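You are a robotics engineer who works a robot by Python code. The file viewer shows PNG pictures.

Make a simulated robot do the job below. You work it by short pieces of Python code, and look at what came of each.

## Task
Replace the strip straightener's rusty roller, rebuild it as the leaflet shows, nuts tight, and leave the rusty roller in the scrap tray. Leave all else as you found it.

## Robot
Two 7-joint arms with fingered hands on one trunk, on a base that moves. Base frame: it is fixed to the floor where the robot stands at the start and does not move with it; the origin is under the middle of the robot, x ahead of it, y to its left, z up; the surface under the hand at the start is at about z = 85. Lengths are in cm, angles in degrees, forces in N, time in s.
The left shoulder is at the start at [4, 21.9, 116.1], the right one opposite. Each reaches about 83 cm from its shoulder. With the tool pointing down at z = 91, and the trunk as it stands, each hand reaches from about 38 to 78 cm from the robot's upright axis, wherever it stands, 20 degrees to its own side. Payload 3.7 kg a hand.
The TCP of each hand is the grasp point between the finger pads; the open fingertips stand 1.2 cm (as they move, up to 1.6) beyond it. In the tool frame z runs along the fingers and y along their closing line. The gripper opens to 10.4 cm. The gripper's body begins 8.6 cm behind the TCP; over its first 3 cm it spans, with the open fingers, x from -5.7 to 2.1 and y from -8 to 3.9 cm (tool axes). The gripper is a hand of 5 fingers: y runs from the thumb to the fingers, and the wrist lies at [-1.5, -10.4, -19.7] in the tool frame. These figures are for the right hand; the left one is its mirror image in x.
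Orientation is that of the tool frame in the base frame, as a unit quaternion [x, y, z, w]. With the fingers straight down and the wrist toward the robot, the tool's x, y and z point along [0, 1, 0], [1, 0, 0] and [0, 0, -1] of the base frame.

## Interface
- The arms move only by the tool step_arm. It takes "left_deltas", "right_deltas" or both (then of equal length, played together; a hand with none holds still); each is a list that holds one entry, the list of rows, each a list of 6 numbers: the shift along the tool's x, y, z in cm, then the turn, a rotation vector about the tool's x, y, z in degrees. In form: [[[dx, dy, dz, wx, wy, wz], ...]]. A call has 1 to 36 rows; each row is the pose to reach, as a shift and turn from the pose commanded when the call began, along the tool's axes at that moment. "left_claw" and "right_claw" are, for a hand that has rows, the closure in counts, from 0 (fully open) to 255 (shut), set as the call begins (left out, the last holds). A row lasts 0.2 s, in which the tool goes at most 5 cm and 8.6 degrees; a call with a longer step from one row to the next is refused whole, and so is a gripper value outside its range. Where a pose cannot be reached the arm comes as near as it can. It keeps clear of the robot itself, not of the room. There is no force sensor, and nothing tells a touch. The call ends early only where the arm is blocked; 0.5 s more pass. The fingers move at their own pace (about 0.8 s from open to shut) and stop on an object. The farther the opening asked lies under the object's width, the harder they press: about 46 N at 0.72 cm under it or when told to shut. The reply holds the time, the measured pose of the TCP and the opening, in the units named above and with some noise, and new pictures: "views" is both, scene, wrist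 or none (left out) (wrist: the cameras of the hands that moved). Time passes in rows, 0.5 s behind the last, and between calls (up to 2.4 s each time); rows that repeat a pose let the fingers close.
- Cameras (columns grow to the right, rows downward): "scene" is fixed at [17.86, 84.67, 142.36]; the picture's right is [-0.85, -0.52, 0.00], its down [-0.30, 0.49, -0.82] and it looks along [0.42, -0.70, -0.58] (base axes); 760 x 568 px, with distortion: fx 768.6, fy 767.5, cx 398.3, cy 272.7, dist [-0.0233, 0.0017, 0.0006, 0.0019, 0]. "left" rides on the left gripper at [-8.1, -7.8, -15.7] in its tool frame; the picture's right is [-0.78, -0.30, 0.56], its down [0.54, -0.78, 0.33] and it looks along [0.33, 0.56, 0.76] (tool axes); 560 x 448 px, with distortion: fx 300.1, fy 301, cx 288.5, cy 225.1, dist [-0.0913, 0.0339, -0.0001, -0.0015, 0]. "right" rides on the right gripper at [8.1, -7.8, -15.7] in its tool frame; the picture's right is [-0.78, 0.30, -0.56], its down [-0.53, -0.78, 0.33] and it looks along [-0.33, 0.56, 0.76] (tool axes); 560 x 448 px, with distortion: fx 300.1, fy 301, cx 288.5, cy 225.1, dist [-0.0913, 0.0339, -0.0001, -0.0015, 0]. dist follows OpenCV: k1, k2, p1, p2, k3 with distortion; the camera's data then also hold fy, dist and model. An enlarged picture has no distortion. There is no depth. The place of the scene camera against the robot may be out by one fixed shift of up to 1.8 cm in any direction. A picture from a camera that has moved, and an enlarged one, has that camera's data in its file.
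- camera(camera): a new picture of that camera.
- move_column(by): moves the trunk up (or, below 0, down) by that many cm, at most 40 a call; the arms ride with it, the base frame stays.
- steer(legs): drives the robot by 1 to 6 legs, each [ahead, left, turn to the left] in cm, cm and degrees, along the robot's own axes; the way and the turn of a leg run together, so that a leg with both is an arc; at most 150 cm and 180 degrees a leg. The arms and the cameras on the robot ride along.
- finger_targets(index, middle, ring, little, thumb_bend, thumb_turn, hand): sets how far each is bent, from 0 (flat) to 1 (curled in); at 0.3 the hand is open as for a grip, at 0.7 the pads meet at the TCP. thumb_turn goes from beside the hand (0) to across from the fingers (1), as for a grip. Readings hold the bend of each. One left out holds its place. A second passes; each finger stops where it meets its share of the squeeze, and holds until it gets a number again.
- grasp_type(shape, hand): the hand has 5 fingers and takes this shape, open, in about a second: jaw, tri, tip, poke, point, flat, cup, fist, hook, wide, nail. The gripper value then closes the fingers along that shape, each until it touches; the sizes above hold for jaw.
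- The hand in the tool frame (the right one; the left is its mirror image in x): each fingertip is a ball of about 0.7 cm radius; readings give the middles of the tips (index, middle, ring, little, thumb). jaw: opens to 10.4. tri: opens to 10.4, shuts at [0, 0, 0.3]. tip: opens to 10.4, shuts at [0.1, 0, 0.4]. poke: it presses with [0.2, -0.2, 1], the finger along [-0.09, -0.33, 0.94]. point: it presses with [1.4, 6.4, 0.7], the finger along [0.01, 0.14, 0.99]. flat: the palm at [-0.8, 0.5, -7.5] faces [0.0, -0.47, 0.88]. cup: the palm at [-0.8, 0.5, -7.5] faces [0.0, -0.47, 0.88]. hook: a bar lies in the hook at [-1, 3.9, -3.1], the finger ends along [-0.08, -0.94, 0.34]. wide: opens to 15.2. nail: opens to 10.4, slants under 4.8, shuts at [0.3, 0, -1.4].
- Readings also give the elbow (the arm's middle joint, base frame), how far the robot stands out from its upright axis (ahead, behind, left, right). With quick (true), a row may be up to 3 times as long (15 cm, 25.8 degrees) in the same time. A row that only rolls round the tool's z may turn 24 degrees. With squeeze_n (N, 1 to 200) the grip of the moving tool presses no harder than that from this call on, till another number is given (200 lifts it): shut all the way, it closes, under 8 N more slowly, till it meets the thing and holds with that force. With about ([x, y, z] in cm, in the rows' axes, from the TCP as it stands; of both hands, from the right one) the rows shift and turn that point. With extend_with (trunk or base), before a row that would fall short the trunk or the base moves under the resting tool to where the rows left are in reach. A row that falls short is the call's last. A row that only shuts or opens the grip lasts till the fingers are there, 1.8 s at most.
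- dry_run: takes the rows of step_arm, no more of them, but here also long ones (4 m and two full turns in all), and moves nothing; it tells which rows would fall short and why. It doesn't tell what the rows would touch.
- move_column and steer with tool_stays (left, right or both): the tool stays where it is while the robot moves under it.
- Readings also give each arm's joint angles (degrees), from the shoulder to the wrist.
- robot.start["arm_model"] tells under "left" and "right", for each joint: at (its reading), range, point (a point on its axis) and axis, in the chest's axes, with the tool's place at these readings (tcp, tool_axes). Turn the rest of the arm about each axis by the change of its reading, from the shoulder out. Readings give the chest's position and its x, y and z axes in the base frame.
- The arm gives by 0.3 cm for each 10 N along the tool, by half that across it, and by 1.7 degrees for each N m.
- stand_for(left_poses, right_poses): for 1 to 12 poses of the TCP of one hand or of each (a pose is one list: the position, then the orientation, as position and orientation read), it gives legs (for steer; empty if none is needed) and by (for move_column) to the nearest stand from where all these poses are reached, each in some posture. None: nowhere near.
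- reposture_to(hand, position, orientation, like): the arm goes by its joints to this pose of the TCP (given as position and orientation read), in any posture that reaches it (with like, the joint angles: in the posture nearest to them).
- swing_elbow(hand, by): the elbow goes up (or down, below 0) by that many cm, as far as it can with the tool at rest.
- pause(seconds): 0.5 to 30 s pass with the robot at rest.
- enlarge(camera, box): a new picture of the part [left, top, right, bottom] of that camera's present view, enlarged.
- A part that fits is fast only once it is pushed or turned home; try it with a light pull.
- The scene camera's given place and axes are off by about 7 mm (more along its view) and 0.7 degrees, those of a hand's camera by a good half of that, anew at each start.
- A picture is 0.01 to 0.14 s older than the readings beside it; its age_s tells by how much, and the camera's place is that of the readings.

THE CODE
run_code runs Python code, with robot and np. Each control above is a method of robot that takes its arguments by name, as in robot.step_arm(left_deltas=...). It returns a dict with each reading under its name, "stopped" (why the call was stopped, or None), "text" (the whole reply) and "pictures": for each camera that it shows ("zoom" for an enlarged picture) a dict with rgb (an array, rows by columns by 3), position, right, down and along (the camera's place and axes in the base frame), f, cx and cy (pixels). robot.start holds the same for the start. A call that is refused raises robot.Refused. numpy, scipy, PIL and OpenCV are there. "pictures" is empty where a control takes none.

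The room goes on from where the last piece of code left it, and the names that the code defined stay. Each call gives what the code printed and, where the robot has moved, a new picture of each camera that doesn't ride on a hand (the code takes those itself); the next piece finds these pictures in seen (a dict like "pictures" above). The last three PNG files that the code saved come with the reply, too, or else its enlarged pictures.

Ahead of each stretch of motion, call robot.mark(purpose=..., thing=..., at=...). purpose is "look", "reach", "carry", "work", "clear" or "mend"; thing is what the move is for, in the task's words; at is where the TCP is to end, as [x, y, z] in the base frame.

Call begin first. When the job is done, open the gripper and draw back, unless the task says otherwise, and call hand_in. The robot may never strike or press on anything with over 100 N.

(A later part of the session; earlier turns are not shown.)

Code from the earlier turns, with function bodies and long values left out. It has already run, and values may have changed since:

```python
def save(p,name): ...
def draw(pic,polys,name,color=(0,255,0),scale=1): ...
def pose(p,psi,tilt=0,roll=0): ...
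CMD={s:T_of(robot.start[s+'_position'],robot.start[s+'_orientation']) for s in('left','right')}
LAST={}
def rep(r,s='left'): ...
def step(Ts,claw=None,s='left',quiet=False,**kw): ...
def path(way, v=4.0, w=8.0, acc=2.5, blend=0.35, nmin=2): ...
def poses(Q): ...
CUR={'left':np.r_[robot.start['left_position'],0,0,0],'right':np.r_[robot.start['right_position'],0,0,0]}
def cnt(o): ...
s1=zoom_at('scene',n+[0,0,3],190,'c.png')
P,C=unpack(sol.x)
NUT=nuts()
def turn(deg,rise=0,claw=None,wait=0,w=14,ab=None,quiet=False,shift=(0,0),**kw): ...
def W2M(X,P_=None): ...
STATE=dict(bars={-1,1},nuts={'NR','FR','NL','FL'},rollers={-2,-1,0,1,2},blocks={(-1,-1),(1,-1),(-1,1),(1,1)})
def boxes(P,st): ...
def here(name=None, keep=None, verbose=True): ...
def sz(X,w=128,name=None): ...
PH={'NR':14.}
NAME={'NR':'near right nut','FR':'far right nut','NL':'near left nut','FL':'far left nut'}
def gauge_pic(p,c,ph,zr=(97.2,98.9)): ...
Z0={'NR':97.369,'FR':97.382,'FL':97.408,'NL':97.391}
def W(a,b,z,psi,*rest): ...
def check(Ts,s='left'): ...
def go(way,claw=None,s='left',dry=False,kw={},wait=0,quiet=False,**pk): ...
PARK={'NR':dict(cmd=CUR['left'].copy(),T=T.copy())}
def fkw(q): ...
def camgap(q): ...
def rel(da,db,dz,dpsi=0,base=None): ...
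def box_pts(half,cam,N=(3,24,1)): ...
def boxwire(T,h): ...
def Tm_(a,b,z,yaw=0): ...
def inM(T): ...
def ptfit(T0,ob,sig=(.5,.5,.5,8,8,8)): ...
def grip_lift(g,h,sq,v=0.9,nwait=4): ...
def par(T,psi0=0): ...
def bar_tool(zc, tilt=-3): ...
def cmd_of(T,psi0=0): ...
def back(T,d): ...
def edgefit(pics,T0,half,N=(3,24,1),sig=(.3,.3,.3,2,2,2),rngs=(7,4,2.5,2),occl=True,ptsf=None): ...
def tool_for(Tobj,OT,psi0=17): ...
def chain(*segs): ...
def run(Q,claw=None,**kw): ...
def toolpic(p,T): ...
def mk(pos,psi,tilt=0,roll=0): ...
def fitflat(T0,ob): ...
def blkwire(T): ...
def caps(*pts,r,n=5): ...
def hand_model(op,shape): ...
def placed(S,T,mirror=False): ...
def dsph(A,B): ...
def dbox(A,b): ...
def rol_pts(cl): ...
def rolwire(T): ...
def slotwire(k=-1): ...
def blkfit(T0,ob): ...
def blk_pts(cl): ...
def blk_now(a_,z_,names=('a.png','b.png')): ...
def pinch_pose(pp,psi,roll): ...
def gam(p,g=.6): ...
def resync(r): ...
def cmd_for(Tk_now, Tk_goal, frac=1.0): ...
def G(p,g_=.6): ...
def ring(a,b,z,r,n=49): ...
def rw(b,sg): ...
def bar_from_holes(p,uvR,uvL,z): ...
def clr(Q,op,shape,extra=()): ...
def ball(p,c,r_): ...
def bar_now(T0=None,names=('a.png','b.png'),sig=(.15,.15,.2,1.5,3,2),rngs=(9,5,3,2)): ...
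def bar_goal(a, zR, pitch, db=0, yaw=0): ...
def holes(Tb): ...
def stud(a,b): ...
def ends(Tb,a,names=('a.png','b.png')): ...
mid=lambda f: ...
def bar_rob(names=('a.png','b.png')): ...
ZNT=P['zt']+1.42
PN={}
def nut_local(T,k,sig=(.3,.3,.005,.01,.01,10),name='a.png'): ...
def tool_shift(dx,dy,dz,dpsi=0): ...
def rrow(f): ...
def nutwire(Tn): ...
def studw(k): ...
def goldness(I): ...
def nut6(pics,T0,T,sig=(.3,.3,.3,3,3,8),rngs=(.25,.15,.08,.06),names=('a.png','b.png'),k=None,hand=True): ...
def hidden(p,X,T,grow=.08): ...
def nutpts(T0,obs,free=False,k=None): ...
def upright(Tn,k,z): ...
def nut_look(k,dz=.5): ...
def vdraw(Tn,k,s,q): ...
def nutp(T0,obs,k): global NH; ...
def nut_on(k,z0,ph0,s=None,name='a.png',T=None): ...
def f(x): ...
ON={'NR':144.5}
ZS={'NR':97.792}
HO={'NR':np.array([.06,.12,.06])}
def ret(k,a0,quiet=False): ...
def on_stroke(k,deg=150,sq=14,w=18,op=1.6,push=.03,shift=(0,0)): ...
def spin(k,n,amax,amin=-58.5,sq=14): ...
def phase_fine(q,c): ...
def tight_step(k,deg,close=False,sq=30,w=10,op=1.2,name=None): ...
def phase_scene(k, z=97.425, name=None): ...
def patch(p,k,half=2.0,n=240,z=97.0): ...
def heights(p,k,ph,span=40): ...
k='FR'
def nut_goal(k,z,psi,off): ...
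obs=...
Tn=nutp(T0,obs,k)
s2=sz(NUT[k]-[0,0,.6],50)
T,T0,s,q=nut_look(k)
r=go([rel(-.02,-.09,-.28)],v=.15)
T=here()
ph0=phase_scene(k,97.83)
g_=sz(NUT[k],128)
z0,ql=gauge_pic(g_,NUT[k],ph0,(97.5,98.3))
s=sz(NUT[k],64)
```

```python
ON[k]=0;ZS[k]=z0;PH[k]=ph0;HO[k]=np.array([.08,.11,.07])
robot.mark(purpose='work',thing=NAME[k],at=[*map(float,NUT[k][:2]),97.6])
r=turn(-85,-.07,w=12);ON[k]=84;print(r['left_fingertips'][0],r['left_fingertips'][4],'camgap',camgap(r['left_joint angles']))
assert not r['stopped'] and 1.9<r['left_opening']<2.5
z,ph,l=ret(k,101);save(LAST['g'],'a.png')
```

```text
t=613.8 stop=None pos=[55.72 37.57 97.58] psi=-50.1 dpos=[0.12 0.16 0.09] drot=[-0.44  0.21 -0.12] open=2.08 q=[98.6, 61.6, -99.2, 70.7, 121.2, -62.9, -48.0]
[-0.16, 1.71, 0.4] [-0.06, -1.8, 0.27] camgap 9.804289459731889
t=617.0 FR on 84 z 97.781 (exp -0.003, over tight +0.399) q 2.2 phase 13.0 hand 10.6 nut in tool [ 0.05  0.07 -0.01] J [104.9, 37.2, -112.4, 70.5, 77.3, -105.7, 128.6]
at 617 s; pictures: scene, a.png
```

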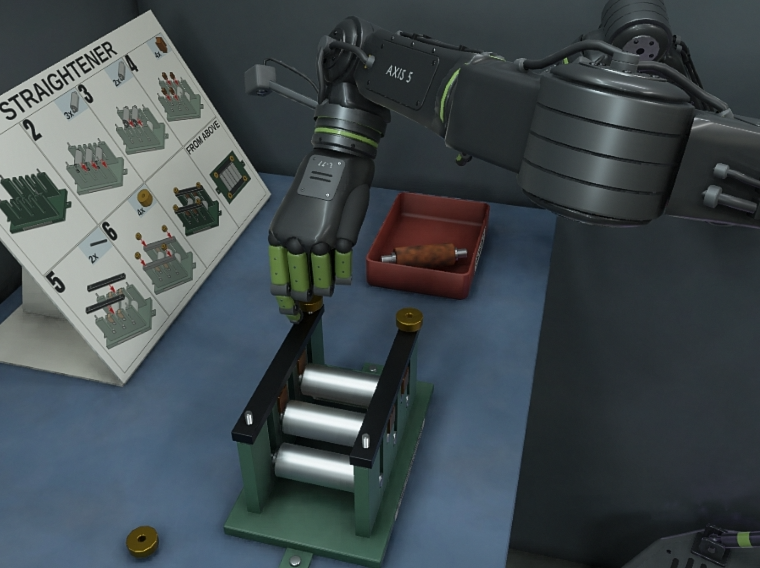

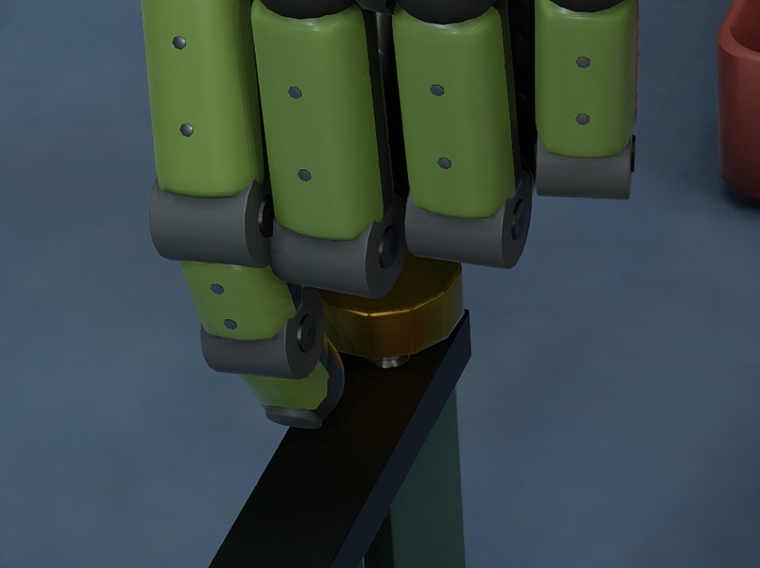

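```python
ON[k]=82
print(spin(k,5,106,-50))
```

```text
101.0 -> -50.0 -> 103.7    stroke: open 2.43 tips x -0.2,-0.13 dpos [0.23 0.16 0.11] lag -0.48 gap 9.8 J6 -63.6
t=623.4 FR on 232 z 97.733 (exp -0.010, over tight +0.351) q 2.0 phase 12.0 hand 13.1 nut in tool [-0.02 -0.02 -0.05] J [105.1, 36.4, -112.5, 68.8, 78.3, -106.8, 129.8]
103.7 -> -50.0 -> 100.0    stroke: open 2.29 tips x -0.04,-0.12 dpos [0.15 0.12 0.04] lag -0.23 gap 9.8 J6 -63.5
t=630.0 FR on 384 z 97.694 (exp -0.006, over tight +0.312) q 1.9 phase 13.0 hand 9.5 nut in tool [-0.08  0.03 -0.03] J [104.6, 37.7, -111.3, 71.1, 76.3, -106.1, 127.5]
100.0 -> -50.0 -> 104.7    stroke: open 2.28 tips x -0.09,-0.08 dpos [0.14 0.17 0.06] lag -0.48 gap 9.8 J6 -63.3
t=636.5 FR on 533 z 97.652 (exp -0.007, over tight +0.270) q 1.6 phase 13.0 hand 14.5 nut in tool [-0.07 -0.   -0.05] J [103.7, 36.2, -110.7, 67.7, 77.6, -108.1, 130.2]
104.7 -> -50.0 -> 100.0    stroke: open 2.42 tips x -0.04,-0.09 dpos [0.12 0.1  0.12] lag -0.48 gap 9.8 J6 -63.2
t=643.1 FR on 686 z 97.609 (exp -0.007, over tight +0.227) q 1.9 phase 11.0 hand 9.5 nut in tool [-0.02  0.08  0.01] J [104.9, 37.7, -111.9, 71.4, 76.6, -105.7, 127.9]
100.0 -> -50.0 -> 102.7    stroke: open 2.13 tips x -0.02,-0.12 dpos [ 0.29 -0.03  0.12] lag -0.48 gap 9.8 J6 -63.8
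t=649.9 FR on 835 z 97.566 (exp -0.009, over tight +0.184) q 1.9 phase 13.0 hand 12.4 nut in tool [-0.07  0.09  0.02] J [104.1, 36.7, -111.5, 69.2, 77.4, -107.0, 129.2]
True
at 650 s; pictures: scene, 1123_zoom.png, 1128_zoom.png, 1129_zoom.png
```

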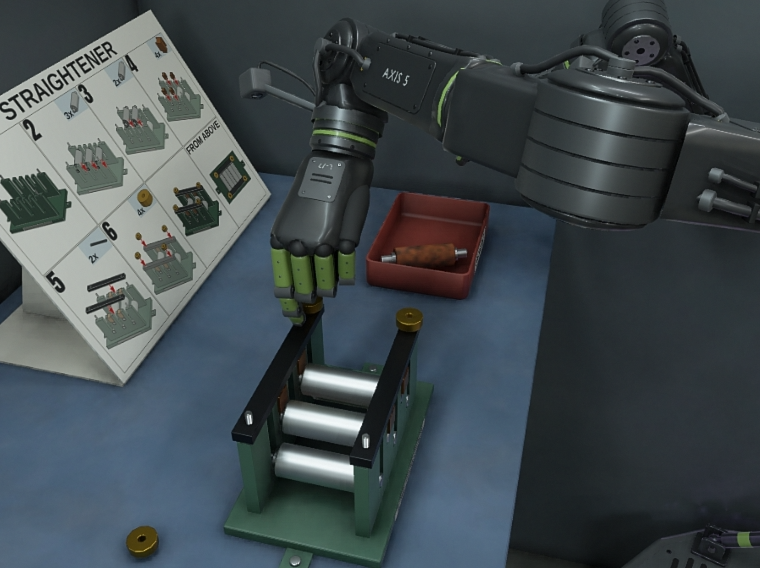

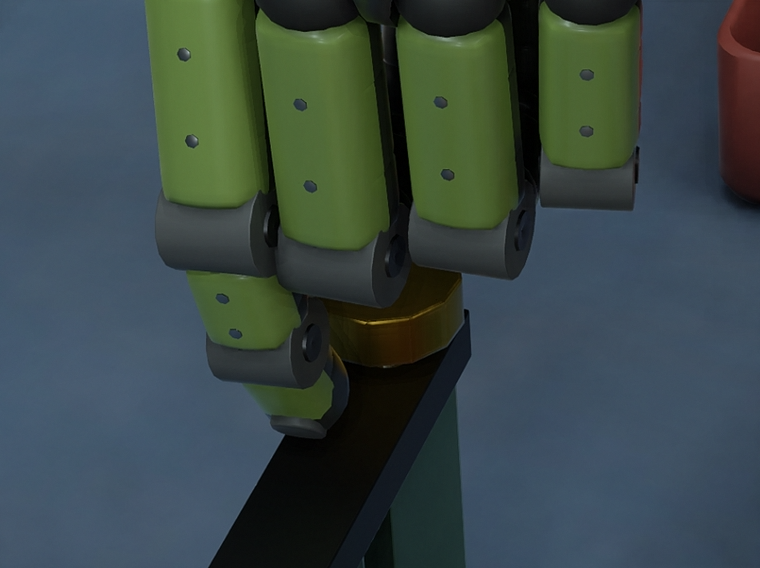

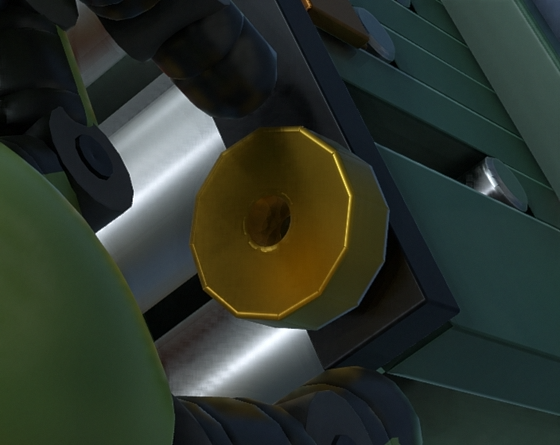

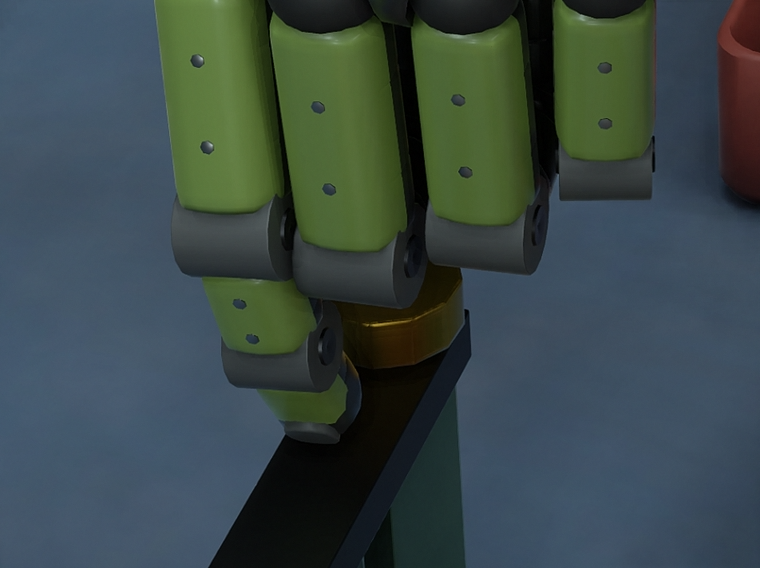

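```python
ON[k]=832
print(spin(k,4,106,-50))
```

```text
102.7 -> -50.0 -> 102.0    stroke: open 2.2 tips x -0.07,-0.08 dpos [0.34 0.06 0.  ] lag -0.38 gap 9.8 J6 -63.5
t=656.4 FR on 983 z 97.523 (exp -0.011, over tight +0.141) q 2.0 phase 13.0 hand 11.3 nut in tool [-0.07  0.16 -0.  ] J [103.4, 37.3, -109.9, 70.0, 75.9, -107.3, 128.8]
102.0 -> -50.0 -> 102.7    stroke: open 2.27 tips x -0.07,0.01 dpos [-0.    0.17  0.02] lag -0.59 gap 9.7 J6 -64.1
t=662.7 FR on 1134 z 97.482 (exp -0.010, over tight +0.100) q 2.0 phase 12.0 hand 12.4 nut in tool [-0.05  0.06 -0.09] J [103.3, 37.2, -109.7, 69.6, 76.1, -107.5, 129.5]
102.7 -> -50.0 -> 101.0    stroke: open 2.28 tips x -0.09,-0.05 dpos [0.07 0.05 0.03] lag -0.59 gap 9.7 J6 -63.9
t=669.0 FR on 1286 z 97.440 (exp -0.010, over tight +0.058) q 2.1 phase 10.0 hand 10.6 nut in tool [-0.06  0.07  0.03] J [104.6, 37.3, -111.5, 70.4, 76.7, -106.4, 128.3]
101.0 -> -50.0 -> 100.7    stroke: open 2.26 tips x -0.16,-0.06 dpos [0.08 0.13 0.15] lag -0.59 gap 9.8 J6 -62.9
t=675.4 FR on 1435 z 97.400 (exp -0.008, over tight +0.018) q 2.1 phase 13.0 hand 10.4 nut in tool [-0.04  0.02 -0.05] J [103.0, 37.9, -109.2, 70.7, 75.0, -107.0, 128.1]
True
at 675 s; pictures: scene, 1148_zoom.png, 1153_zoom.png, 1154_zoom.png
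```

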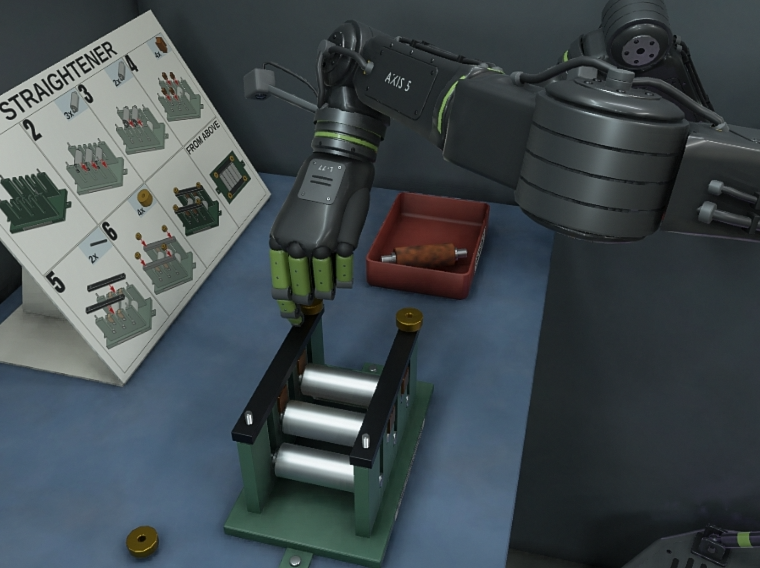

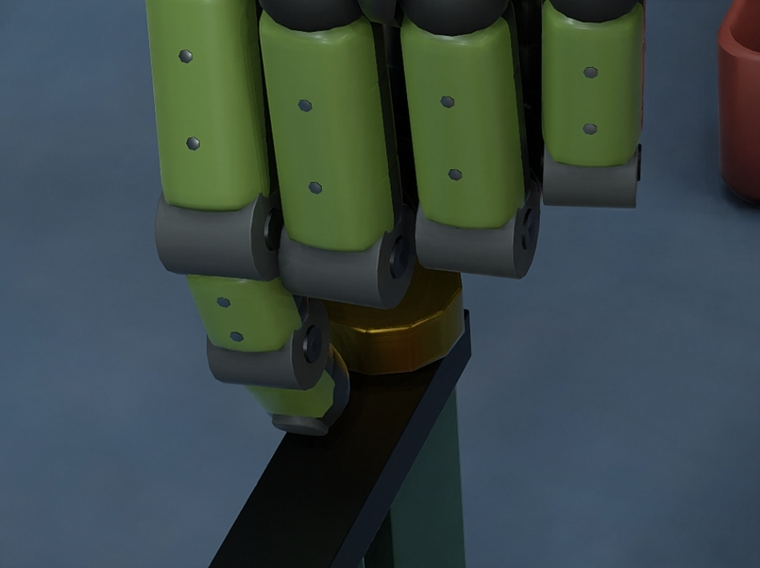

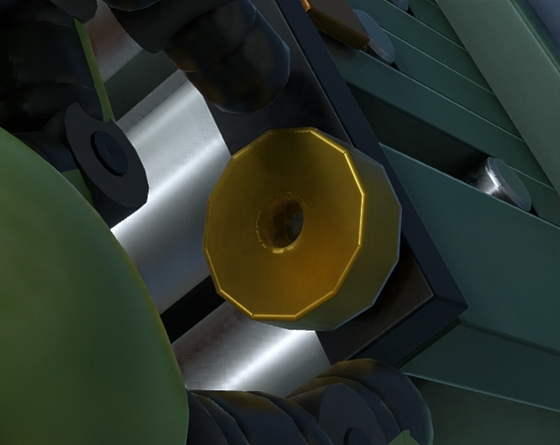

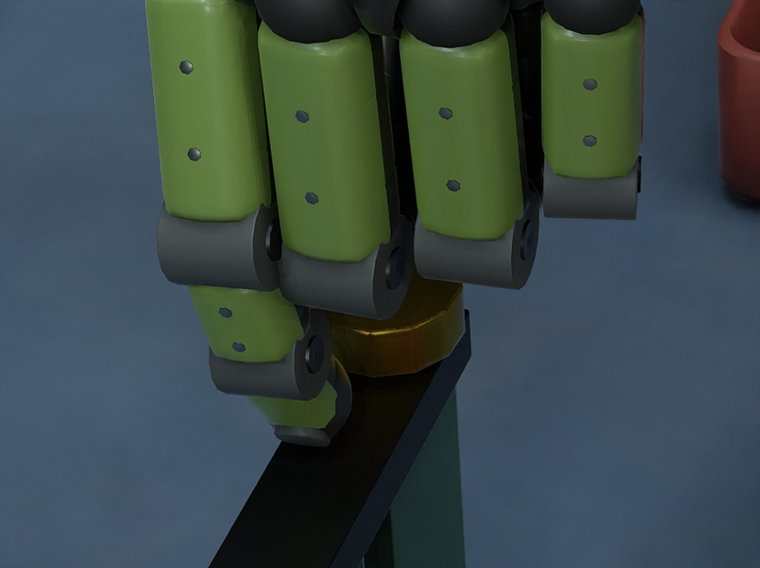

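```python
ON[k]=1432;PH[k]=phase_fine(LAST['q'],np.r_[NUT[k][:2],97.44]);print(PH[k])
robot.mark(purpose='work',thing=NAME[k],at=[*map(float,NUT[k][:2]),97.4])
d,rl=tight_step(k,58,close=True,sq=40,op=1.0,w=10,name='a.png')
n=0
while rl<13 and n<5:
    d,rl=tight_step(k,16,w=6,name='a.png');n+=1
    if d<6: break
print(phase_scene(k,name='b.png'));rep(LAST['r'])
```

```text
12.961089494163424
t=678.2 psi 42.7 (true 42.3) nut turned 54.0 of 58; total 1486; phase 19.0; nut-hand +6.7; open 2.22 tips [-0.01, 1.84, 0.37] [-0.14, -1.39, 0.11] nut in tool [-0.13  0.24 -0.09]
t=679.5 psi 26.7 (true 26.4) nut turned 14.3 of 16; total 1500; phase 4.7; nut-hand +8.3; open 2.22 tips [-0.01, 1.84, 0.37] [-0.25, -1.45, 0.16] nut in tool [-0.13  0.22 -0.16]
t=680.7 psi 10.7 (true 10.7) nut turned 15.5 of 16; total 1516; phase 19.2; nut-hand +8.5; open 2.23 tips [0.04, 1.9, 0.26] [-0.11, -1.4, 0.21] nut in tool [-0.07  0.27 -0.18]
t=682.0 psi -5.3 (true -5.0) nut turned 8.9 of 16; total 1525; phase 10.3; nut-hand +15.3; open 2.27 tips [0.04, 1.9, 0.26] [-0.41, -1.4, 0.22] nut in tool [-0.12  0.28 -0.16]
10.51697659633118
t=682.0 stop=None pos=[55.45 37.59 97.23] psi=-5.1 dpos=[-0.15  0.18 -0.11] drot=[0.18 0.48 0.19] open=2.27 q=[108.7, 66.5, -110.5, 93.0, 82.1, -52.5, 25.4]
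at 682 s; pictures: scene, a.png, b.png
```

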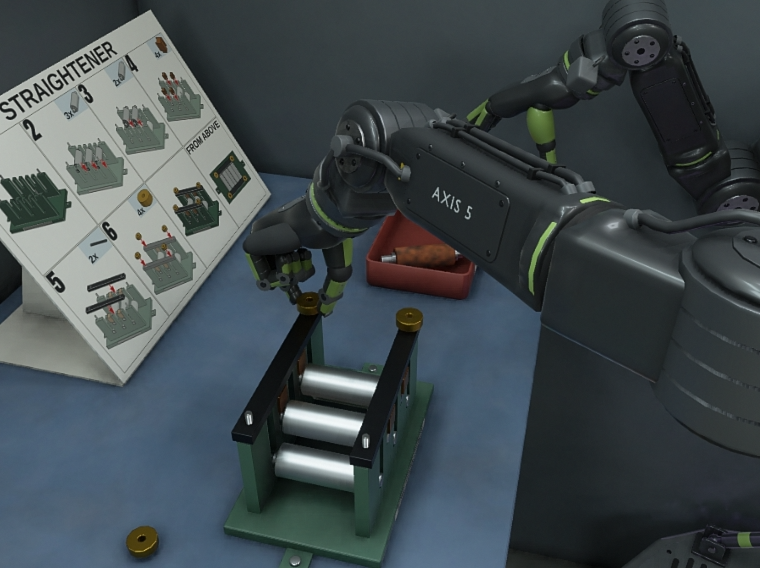

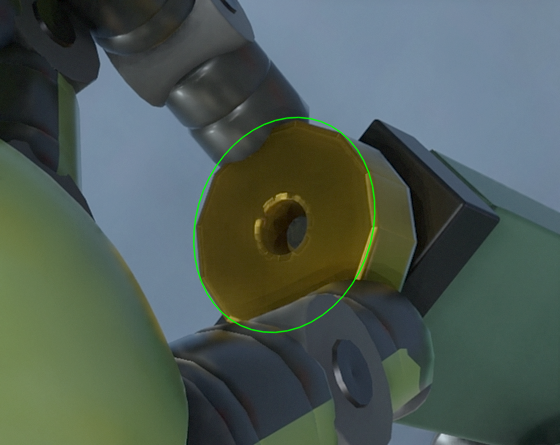

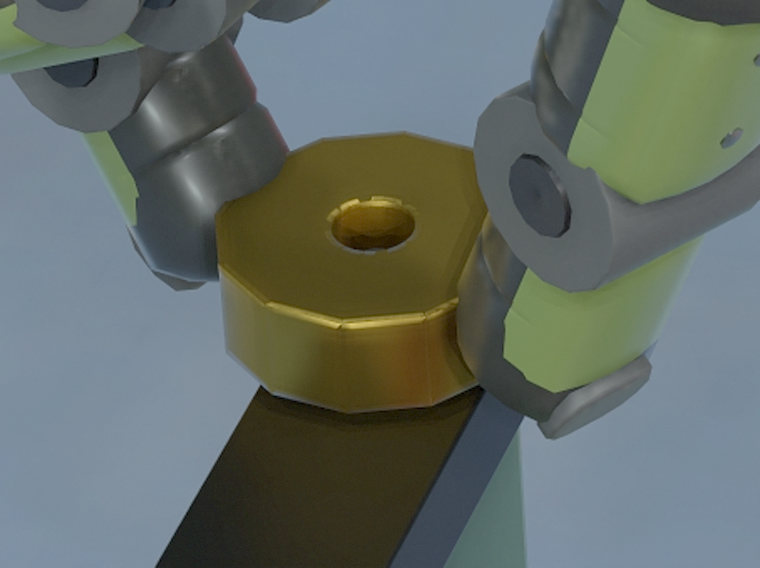

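```python
d,rl=tight_step(k,7,w=4,name='a.png');print(phase_scene(k,name='b.png'));rep(LAST['r'])
```

```text
t=683.3 psi -12.3 (true -12.8) nut turned -0.0 of 7; total 1525; phase 10.3; nut-hand -6.9; open 2.28 tips [-0.1, 1.75, 0.22] [-0.08, -1.38, 0.12] nut in tool [ 0.41  0.2  -0.19]
10.394762524398907
t=683.3 stop=None pos=[55.43 37.07 97.26] psi=-12.8 dpos=[-0.17 -0.34 -0.08] drot=[-0.09  0.66 -0.52] open=2.28 q=[107.1, 66.6, -108.8, 90.5, 89.3, -51.1, 12.8]
at 683 s; pictures: scene, a.png, b.png
```

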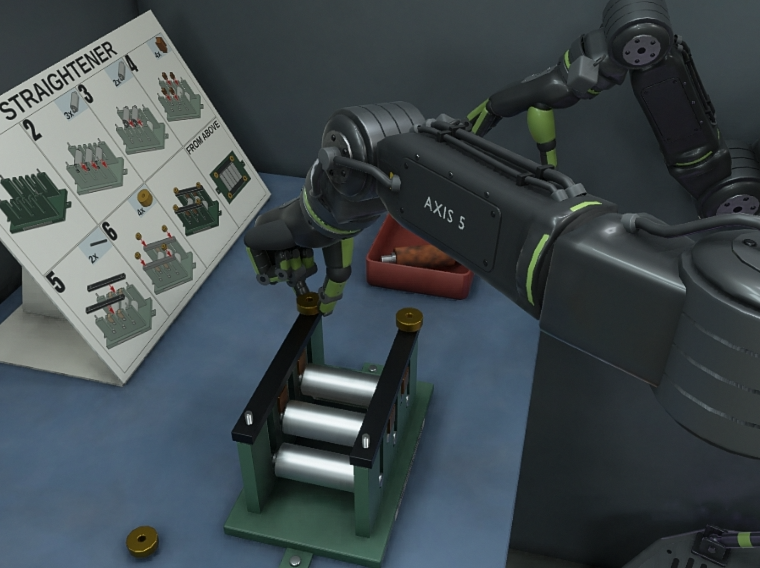

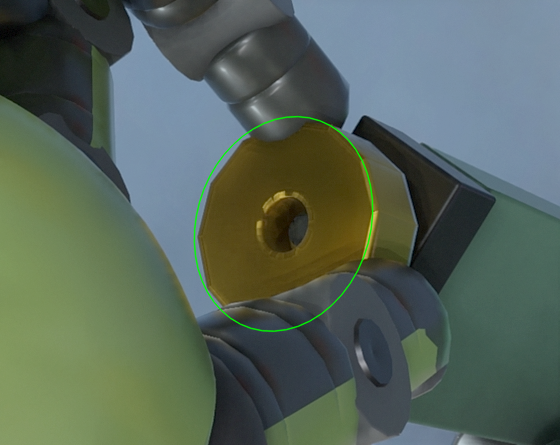

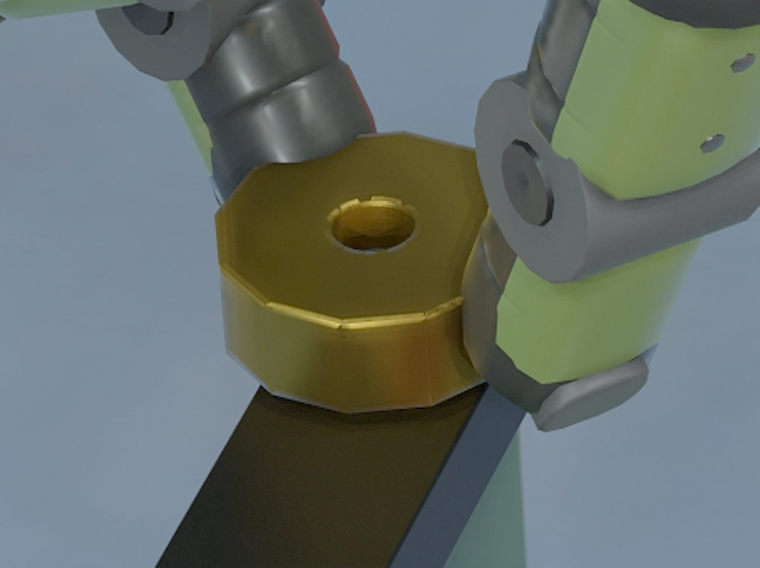

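```python
STATE['nuts'].add('FR');BX=boxes(P,STATE);kp='FR'
k='FL';PN[k]=np.r_[PARK[k]['T'][:2,3],ZNT];PH[k]=9.;a_,b_=W2M(PN[k])[0][:2];ps=9.4;print(a_,b_)
c=CUR['left'].copy();RACK=('rack',(-10,1.5,18,40,85,90.5))
way=[rel(0,0,3.6,dpsi=1),W(7.2,15.5,101,ps-2),W(a_,b_,93,ps),W(a_,b_,88.2,ps)]
Q=path([c]+way,v=3.5,acc=3,blend=.45)
print([(round(float(d[0]),1)) for d in clr(Q,3.9,'tip',[RACK])],clr([np.array(W(a_,b_,86.3,ps,0,0))],3.9,'tip',[RACK]))
assert go(way,dry=True,v=3.5,acc=3,blend=.45)
robot.mark(purpose='clear',thing=NAME[kp],at=[float(v) for v in way[0][:3]])
r=step([CMD['left']],cnt(3.9))
robot.mark(purpose='reach',thing=NAME[k],at=[float(v) for v in PN[k]])
r=go(way,v=3.5,acc=3,blend=.45)
T=here();Tn,L=nut_local(T,k);print(r['left_fingertips'],r['right_joint angles'],W2M(np.array(r['right_elbow'])))
save(G(LAST['full'],.7),'b.png')
g_=sz(NUT[kp],128);print(kp,'now',heights(g_,kp,PH[kp]),'was',heights(s1,kp,2.6),phase_scene(kp))
```

```text
7.683873921867583 17.432326574333377
[0.0, 1.0, 2.3, 3.8, 4.0, 3.3, 3.3, 5.1, 6.7, 6.2, 3.7, 2.5, 1.8, 1.6] [(np.float64(0.87), 'rack')]
14 every row is in reach
t=684.6 stop=None pos=[55.73 37.46 97.49] psi=-12.9 dpos=[0.13 0.05 0.15] drot=[-0.14  0.18 -0.61] open=3.98 q=[107.3, 66.7, -108.7, 90.3, 89.4, -51.0, 12.1]
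t=687.9 stop=None pos=[51.05 62.19 88.26] psi=8.9 dpos=[0.22 0.15 0.01] drot=[ 0.13  0.34 -0.48] open=3.97 q=[94.6, 76.0, -111.0, 61.8, 104.9, -39.4, -10.1]
here [51.11 62.11 88.14] psi 9.1 vs reading [ 0.06 -0.08 -0.12 -0.02 -0.04  0.16] vs cmd [ 0.29  0.07 -0.11] n 71 med 0.25
nut [[ 7.44 17.4  86.47]] phase 7.0 q 0.62 in tool [-0.07 -0.52  1.68]
[[-0.15, 2.56, 0.42], [0.91, -0.42, -4.67], [2.46, -0.66, -5.49], [3.56, -0.81, -6.16], [0.0, -2.87, 0.29]] [46.2, -12.8, -35.4, 101.1, -5.9, -111.1, 34.7] [[-37.93 -47.87  95.04]]
FR now (np.float64(97.425), np.float64(96.504)) was (np.float64(97.431), np.float64(96.52)) 10.965338795999818
at 688 s; pictures: scene, a.png, b.png
```

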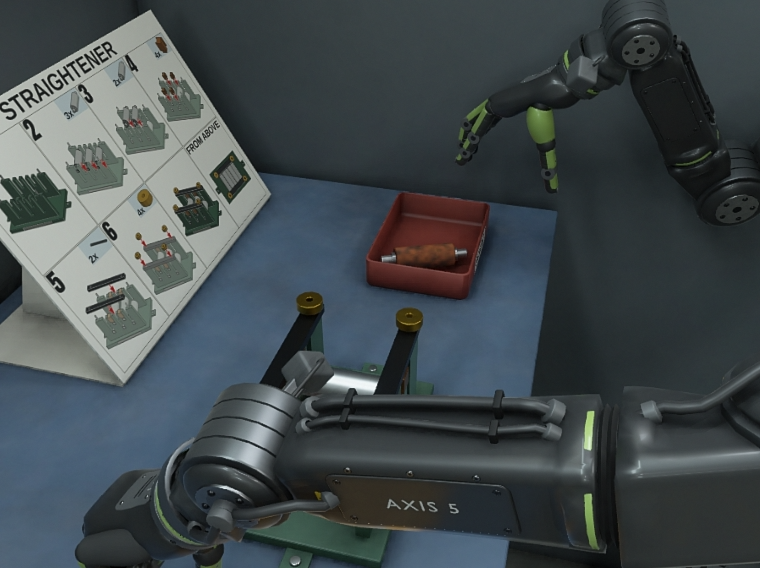

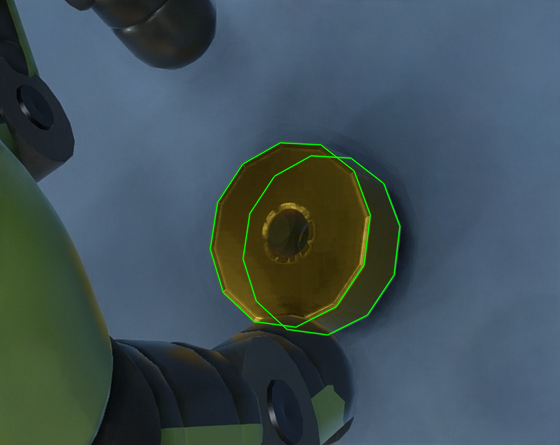

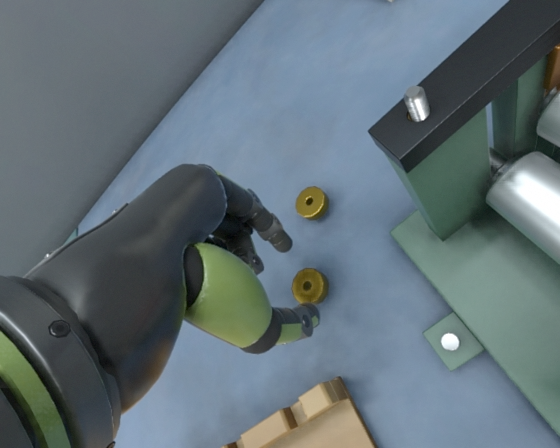

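```python
PN[k]=Tn[:3,3].copy();PH[k]=7.0
r=go([tool_shift(L[0,3],L[1,3]+.03,.7,-2),tool_shift(L[0,3],L[1,3]+.03,L[2,3]+.13,-2)],claw=cnt(3.4),v=.6,w=3)
T=here();Tn,L=nut_local(T,k);print(r['left_fingertips'])
if -.28<L[2,3]<-.02 and abs(L[0,3])<.13 and abs(L[1,3])<.25:
    r=step([CMD['left']],cnt(1.7),squeeze_n=10)
    T=here();Tn,L=nut_local(T,k);print(r['left_fingertips'])
```

```text
t=690.0 stop=None pos=[50.71 61.88 86.43] psi=7.1 dpos=[ 0.36 -0.02 -0.01] drot=[ 0.05  0.41 -0.34] open=3.18 q=[91.4, 76.1, -110.4, 61.7, 108.0, -37.3, -14.0]
here [50.71 61.84 86.38] psi 7.2 vs reading [ 0.   -0.04 -0.05 -0.01 -0.02  0.1 ] vs cmd [ 0.36 -0.06 -0.06] n 69 med 0.30
nut [[ 7.46 17.36 86.47]] phase 6.5 q 0.76 in tool [ 0.11 -0.07 -0.09]
[[-0.04, 2.33, 0.38], [0.91, -0.42, -4.67], [2.46, -0.66, -5.49], [3.71, -0.75, -6.07], [0.06, -2.44, 0.33]]
t=691.1 stop=None pos=[50.67 61.92 86.45] psi=7.1 dpos=[0.32 0.02 0.01] drot=[ 0.05  0.41 -0.34] open=2.36 q=[91.2, 76.0, -110.3, 61.3, 108.3, -37.4, -14.4]
here [50.72 61.93 86.38] psi 7.2 vs reading [ 0.05  0.01 -0.07 -0.01 -0.02  0.13] vs cmd [ 0.36  0.03 -0.06] n 70 med 0.30
nut [[ 7.5  17.34 86.47]] phase 6.6 q 0.83 in tool [ 0.01 -0.04 -0.09]
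[[-0.06, 1.75, 0.29], [0.76, -0.37, -5.29], [2.47, -0.71, -5.97], [3.56, -0.76, -6.67], [-0.01, -1.74, 0.29]]
at 691 s; pictures: scene, a.png
```

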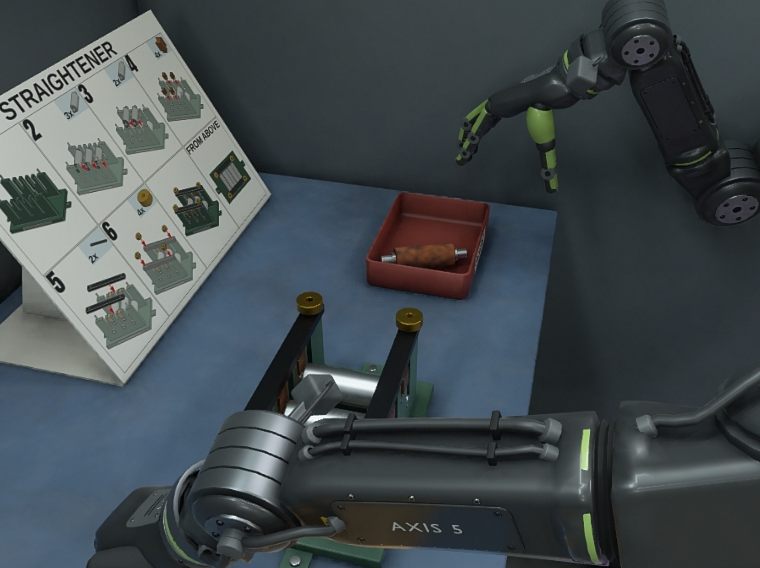

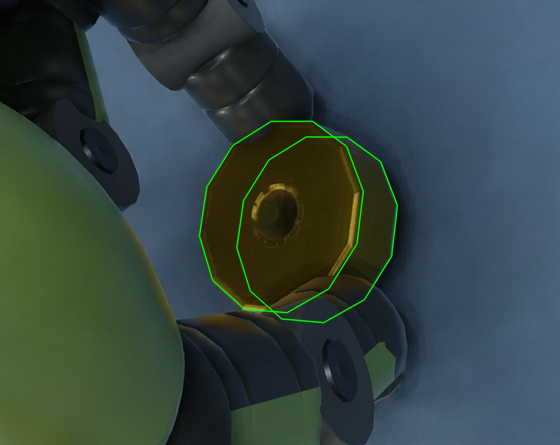

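```python
NT=L.copy();c=CUR['left'].copy()
gN=nut_goal(k,98.7,22,(.12,.03,.03))
way=[rel(0,0,2),rel(-.2,-1.,14.3,dpsi=8),[gN[0],gN[1],101.,21],gN]
Q=path([c]+way,v=3,acc=3,blend=.45);print([(round(float(d[0]),1)) for d in clr(Q,2.3,'tip')])
for a0,a1 in((-50,106),):
    Ts=poses(Q[::2])+[pose(gN[:3]-np.array([0,0,1.2]),a) for a in np.r_[np.linspace(22,a0,5),np.linspace(a0,a1,11)[1:],np.linspace(a1,a0,11)[1:]]]
    print(a0,a1,check(Ts)[1][:200])
robot.mark(purpose='carry',thing=NAME[k],at=[*map(float,NUT[k][:2]),98.0])
r=go(way,v=3,acc=3,blend=.45)
T,T0,s,q=nut_look(k);vdraw(T0,k,s,q);print(r['left_fingertips'])
```

```text
[5.2, 5.8, 6.6, 7.5, 7.2, 7.0, 6.2, 4.8, 3.4, 2.5, 1.4, 1.1]
-50 106 every row is in reach
t=694.2 stop=None pos=[51.47 51.73 98.77] psi=21.6 dpos=[ 0.37 -0.01  0.19] drot=[-0.25  0.45 -0.4 ] open=2.37 q=[110.7, 78.4, -107.7, 89.7, 72.9, -62.2, 37.2]
here [51.42 51.7  98.71] psi 21.7 vs reading [-0.05 -0.03 -0.06 -0.01  0.02  0.09] vs cmd [ 0.32 -0.04  0.13] n 109 med 0.23
by hand [ 0.17 -0.13 98.8 ] lean [0.13 0.17]
[[-0.12, 1.84, 0.32], [0.81, -0.34, -5.91], [2.46, -0.44, -6.63], [3.68, -0.45, -7.1], [-0.14, -1.8, 0.17]]
at 694 s; pictures: scene, a.png, b.png
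```

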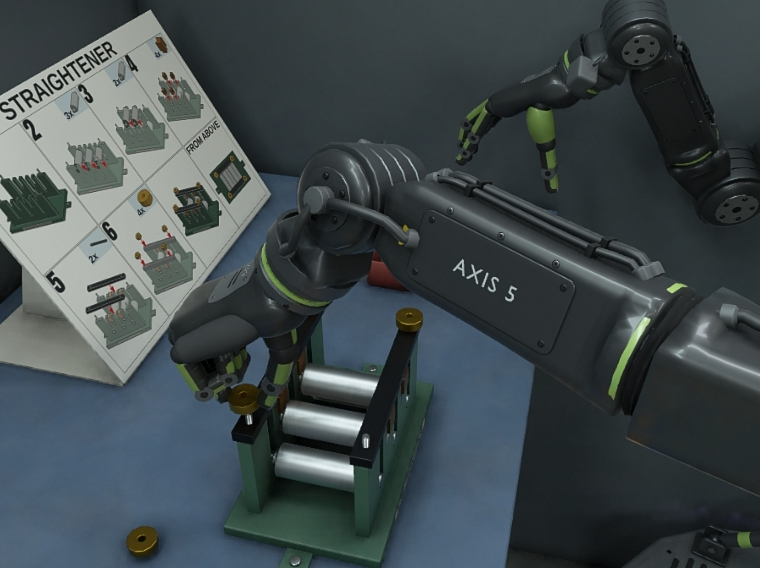

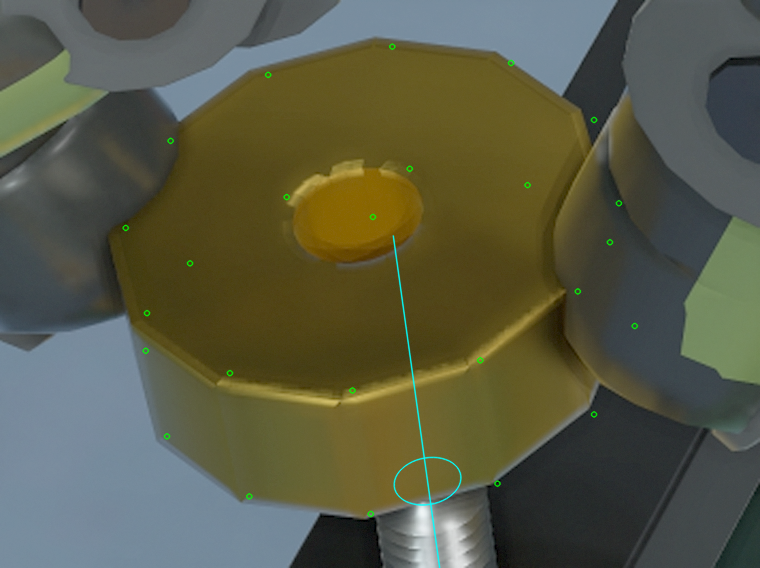

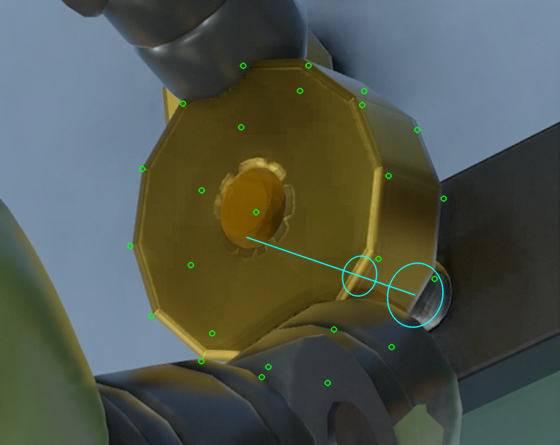

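```python
obs=[(s,'t',[(111,235),(133,323),(217,383),(340,402),(469,366),(564,291),(577,108),(495,54),(376,40),(252,72)]),(s,'b',[(158,439),(242,501),(365,517),(493,484),(589,408)]),(s,'h',[(357,214)]),
(q,'t',[(145,164),(135,241),(154,310),(203,355),(184,101),(246,61),(303,61),(356,100),(379,168),(370,251)]),(q,'b',[(416,129),(441,197),(434,274)]),(q,'h',[(254,206)])]
Tn=nutp(T0,obs,k);NT=np.linalg.inv(T)@Tn;print(NT[:3,3])
g1=cmd_for(Tn,upright(Tn,k,98.55));print(np.round(np.array(g1)-CUR['left'],2))
bot=W2M((Tn@[0,0,-1.42,1])[:3])[0]-W2M(NUT[k])[0]
r=go([rel(-bot[0],-bot[1],98.55-Tn[2,3])],v=.2)
T,T0,s,q=nut_look(k);vdraw(T0,k,s,q);print('mouth',W2M((T0@[0,0,-1.42,1])[:3])[0]-W2M(NUT[k])[0])
```

```text
top [ 5.14  7.39 98.78] mouth off [ 0.21 -0.2 ] z 97.36 lean [1.23 3.68] phase 20.8 dims [0.0, 0.0] rms 2.9
[ 0.02  0.03 -0.07]
[-0.26  0.04 -0.23  0.   -1.51  3.58]
t=695.2 stop=None pos=[51.1  51.72 98.45] psi=21.8 dpos=[ 0.27 -0.16  0.1 ] drot=[-0.25  0.45 -0.24] open=2.37 q=[110.4, 79.1, -107.7, 90.3, 72.5, -62.0, 37.4]
here [51.09 51.81 98.4 ] psi 21.8 vs reading [-0.01  0.09 -0.05  0.02  0.04  0.07] vs cmd [ 0.26 -0.06  0.05] n 115 med 0.23
by hand [-0.04  0.09 98.47] lean [1.24 3.65]
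mouth [-0.07  0.   -0.37]
at 695 s; pictures: scene, a.png, b.png
```

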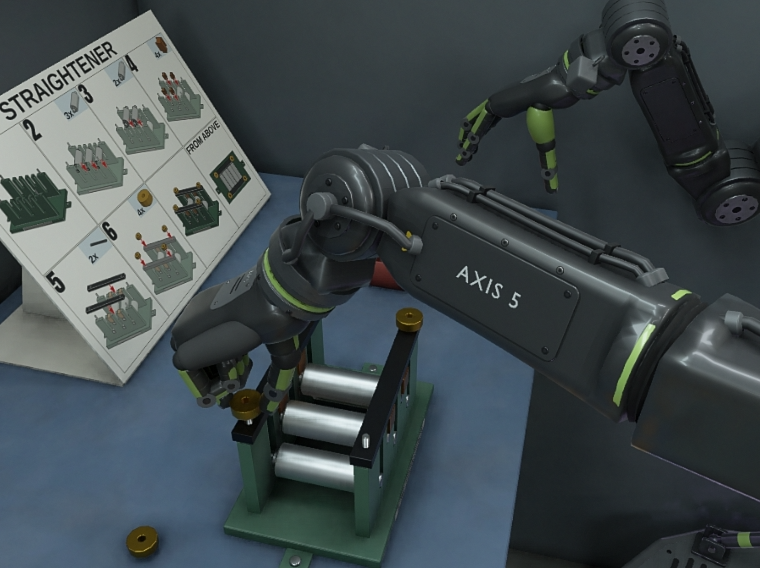

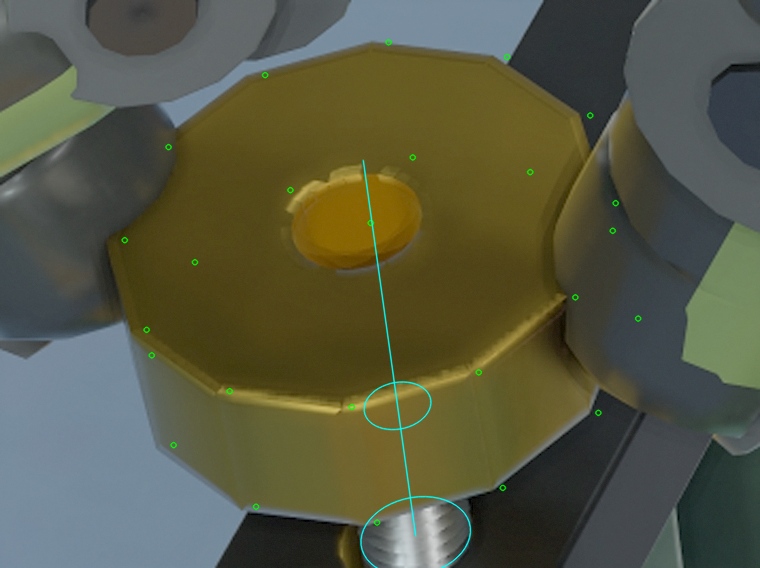

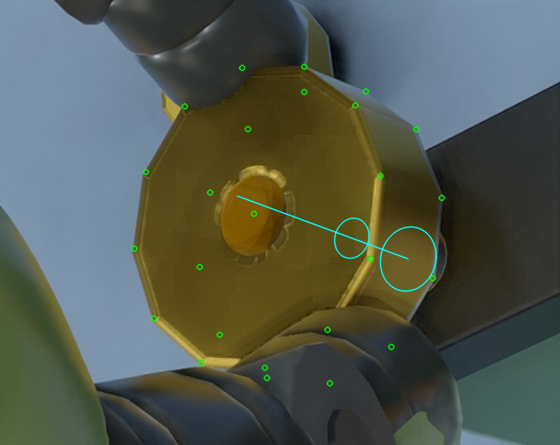

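```python
r=go([rel(0,0,-.25),rel(-.03,-.08,-.64)],v=.18,blend=.3)
T,T0,s,q=nut_look(k);vdraw(T0,k,s,q);print(r['left_fingertips'])
print('stud in tool',(np.linalg.inv(T)@np.r_[NUT[k][:2],97.83,1])[:3])
ph0=phase_scene(k,97.83);g_=sz(NUT[k],128);z0,ql=gauge_pic(g_,NUT[k],ph0,(97.5,98.5));print('phase',ph0,'gauge',z0,ql,'Z0',Z0[k])
```

```text
t=697.4 stop=None pos=[51.14 51.8  97.76] psi=21.6 dpos=[0.31 0.01 0.05] drot=[-0.22  0.29 -0.4 ] open=2.39 q=[109.6, 79.2, -107.9, 90.4, 72.2, -60.8, 37.6]
here [51.1  51.8  97.73] psi 21.7 vs reading [-0.04 -0.   -0.03 -0.04  0.04  0.12] vs cmd [0.27 0.01 0.02] n 115 med 0.23
by hand [-0.04  0.08 97.8 ] lean [1.1  3.72]
[[-0.12, 1.84, 0.32], [0.81, -0.34, -5.91], [2.46, -0.44, -6.63], [3.68, -0.45, -7.1], [-0.19, -1.75, 0.28]]
stud in tool [-0.06  0.06 -0.1 ]
phase 22.382664441208263 gauge 97.81847057385893 4.2127807599612765 Z0 97.408
at 697 s; pictures: scene, a.png, b.png
```

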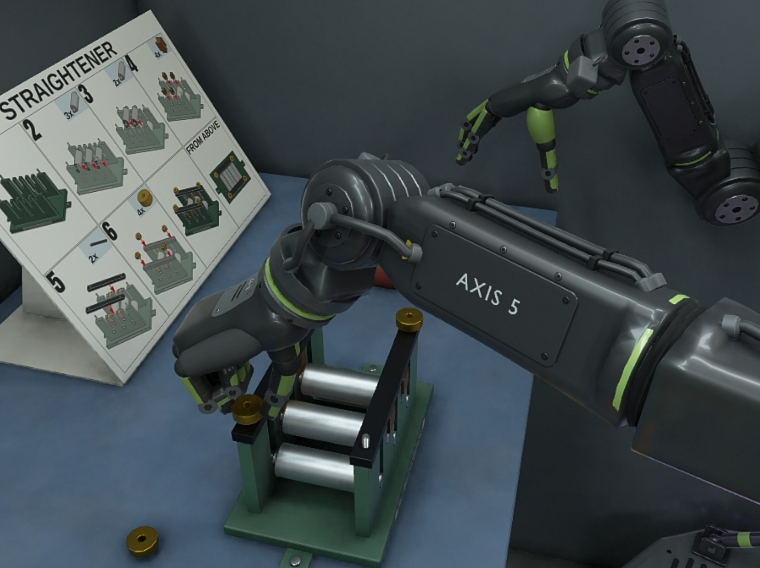

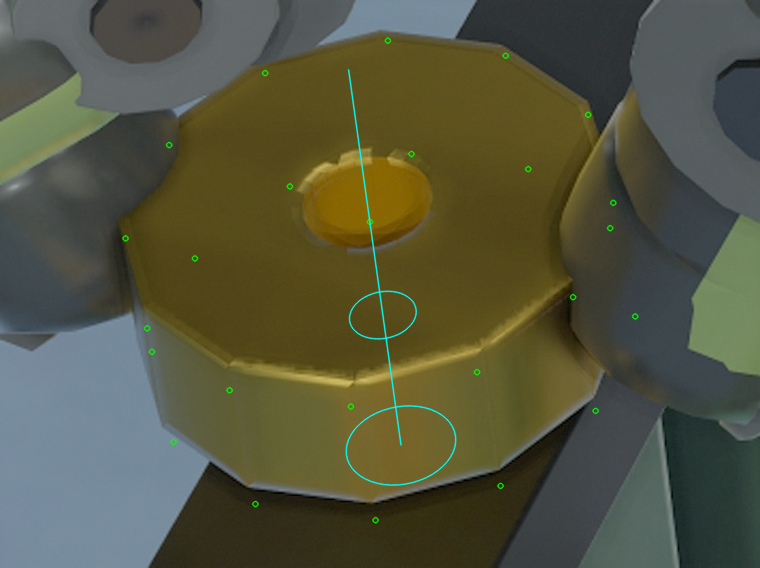

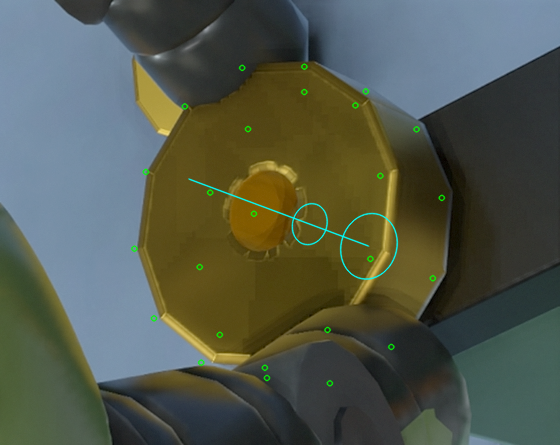

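```python
ON[k]=0;ZS[k]=z0;PH[k]=ph0;HO[k]=np.array([.2,.03,.04]);Z0[k]=97.395
robot.mark(purpose='work',thing=NAME[k],at=[*map(float,NUT[k][:2]),97.7])
r=turn(-72,-.06,w=12);ON[k]=71;print(r['left_fingertips'][0],r['left_fingertips'][4],'camgap',camgap(r['left_joint angles']))
assert not r['stopped'] and 1.9<r['left_opening']<2.55
z,ph,l=ret(k,102);save(LAST['g'],'a.png')
```

```text
t=699.3 stop=None pos=[51.02 51.7  97.75] psi=-50.7 dpos=[ 0.19 -0.09  0.1 ] drot=[-0.11 -0.04 -0.74] open=2.49 q=[99.6, 67.5, -100.0, 51.5, 128.2, -77.4, -70.7]
[-0.16, 1.7, 0.3] [0.09, -1.69, 0.25] camgap 7.254668169482449
t=702.6 FL on 71 z 97.800 (exp +0.001, over tight +0.405) q 4.1 phase 9.0 hand 11.5 nut in tool [-0.09 -0.09  0.07] J [107.7, 55.5, -113.3, 73.5, 68.6, -101.5, 114.9]
at 703 s; pictures: scene, a.png
```

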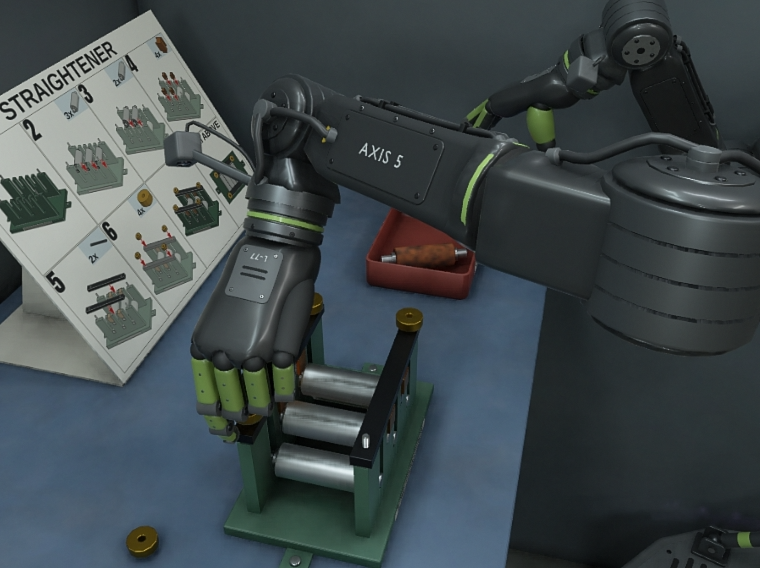

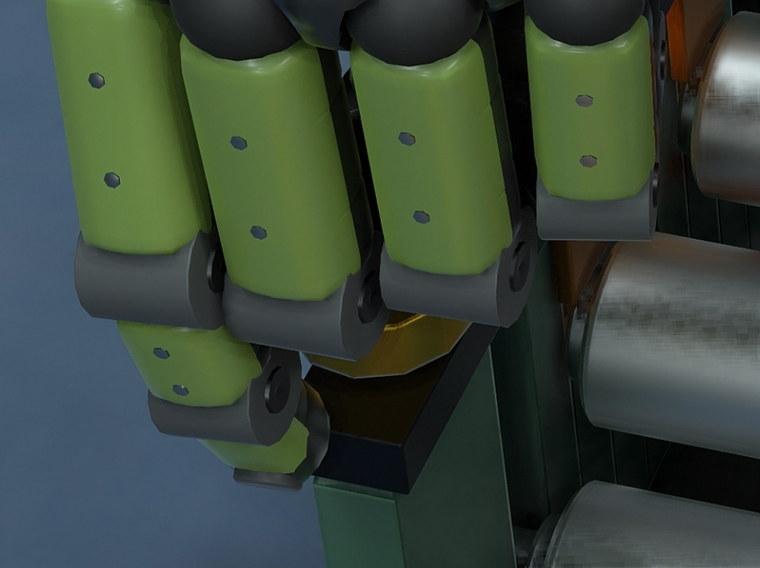

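```python
ON[k]=73.4
print(spin(k,5,111,-44))
```

```text
102.0 -> -44.0 -> 104.7    stroke: open 1.86 tips x 0.02,-0.04 dpos [0.49 0.06 0.13] lag -0.35 gap 8.3 J6 -72.4
t=709.1 FL on 218 z 97.759 (exp +0.001, over tight +0.364) q 4.2 phase 16.0 hand 14.4 nut in tool [-0.1  -0.09  0.09] J [107.1, 54.7, -113.3, 72.1, 69.4, -102.4, 117.2]
104.7 -> -44.0 -> 109.0    stroke: open 2.41 tips x -0.21,0.19 dpos [0.33 0.01 0.15] lag -0.57 gap 8.3 J6 -72.0
t=715.8 FL on 366 z 97.715 (exp -0.002, over tight +0.320) q 3.9 phase 11.0 hand 18.4 nut in tool [-0.15 -0.18  0.08] J [108.4, 52.9, -116.1, 69.4, 72.5, -103.1, 119.6]
check!
False
at 716 s; pictures: scene, 1224_zoom.png, 1229_zoom.png, 1230_zoom.png
```

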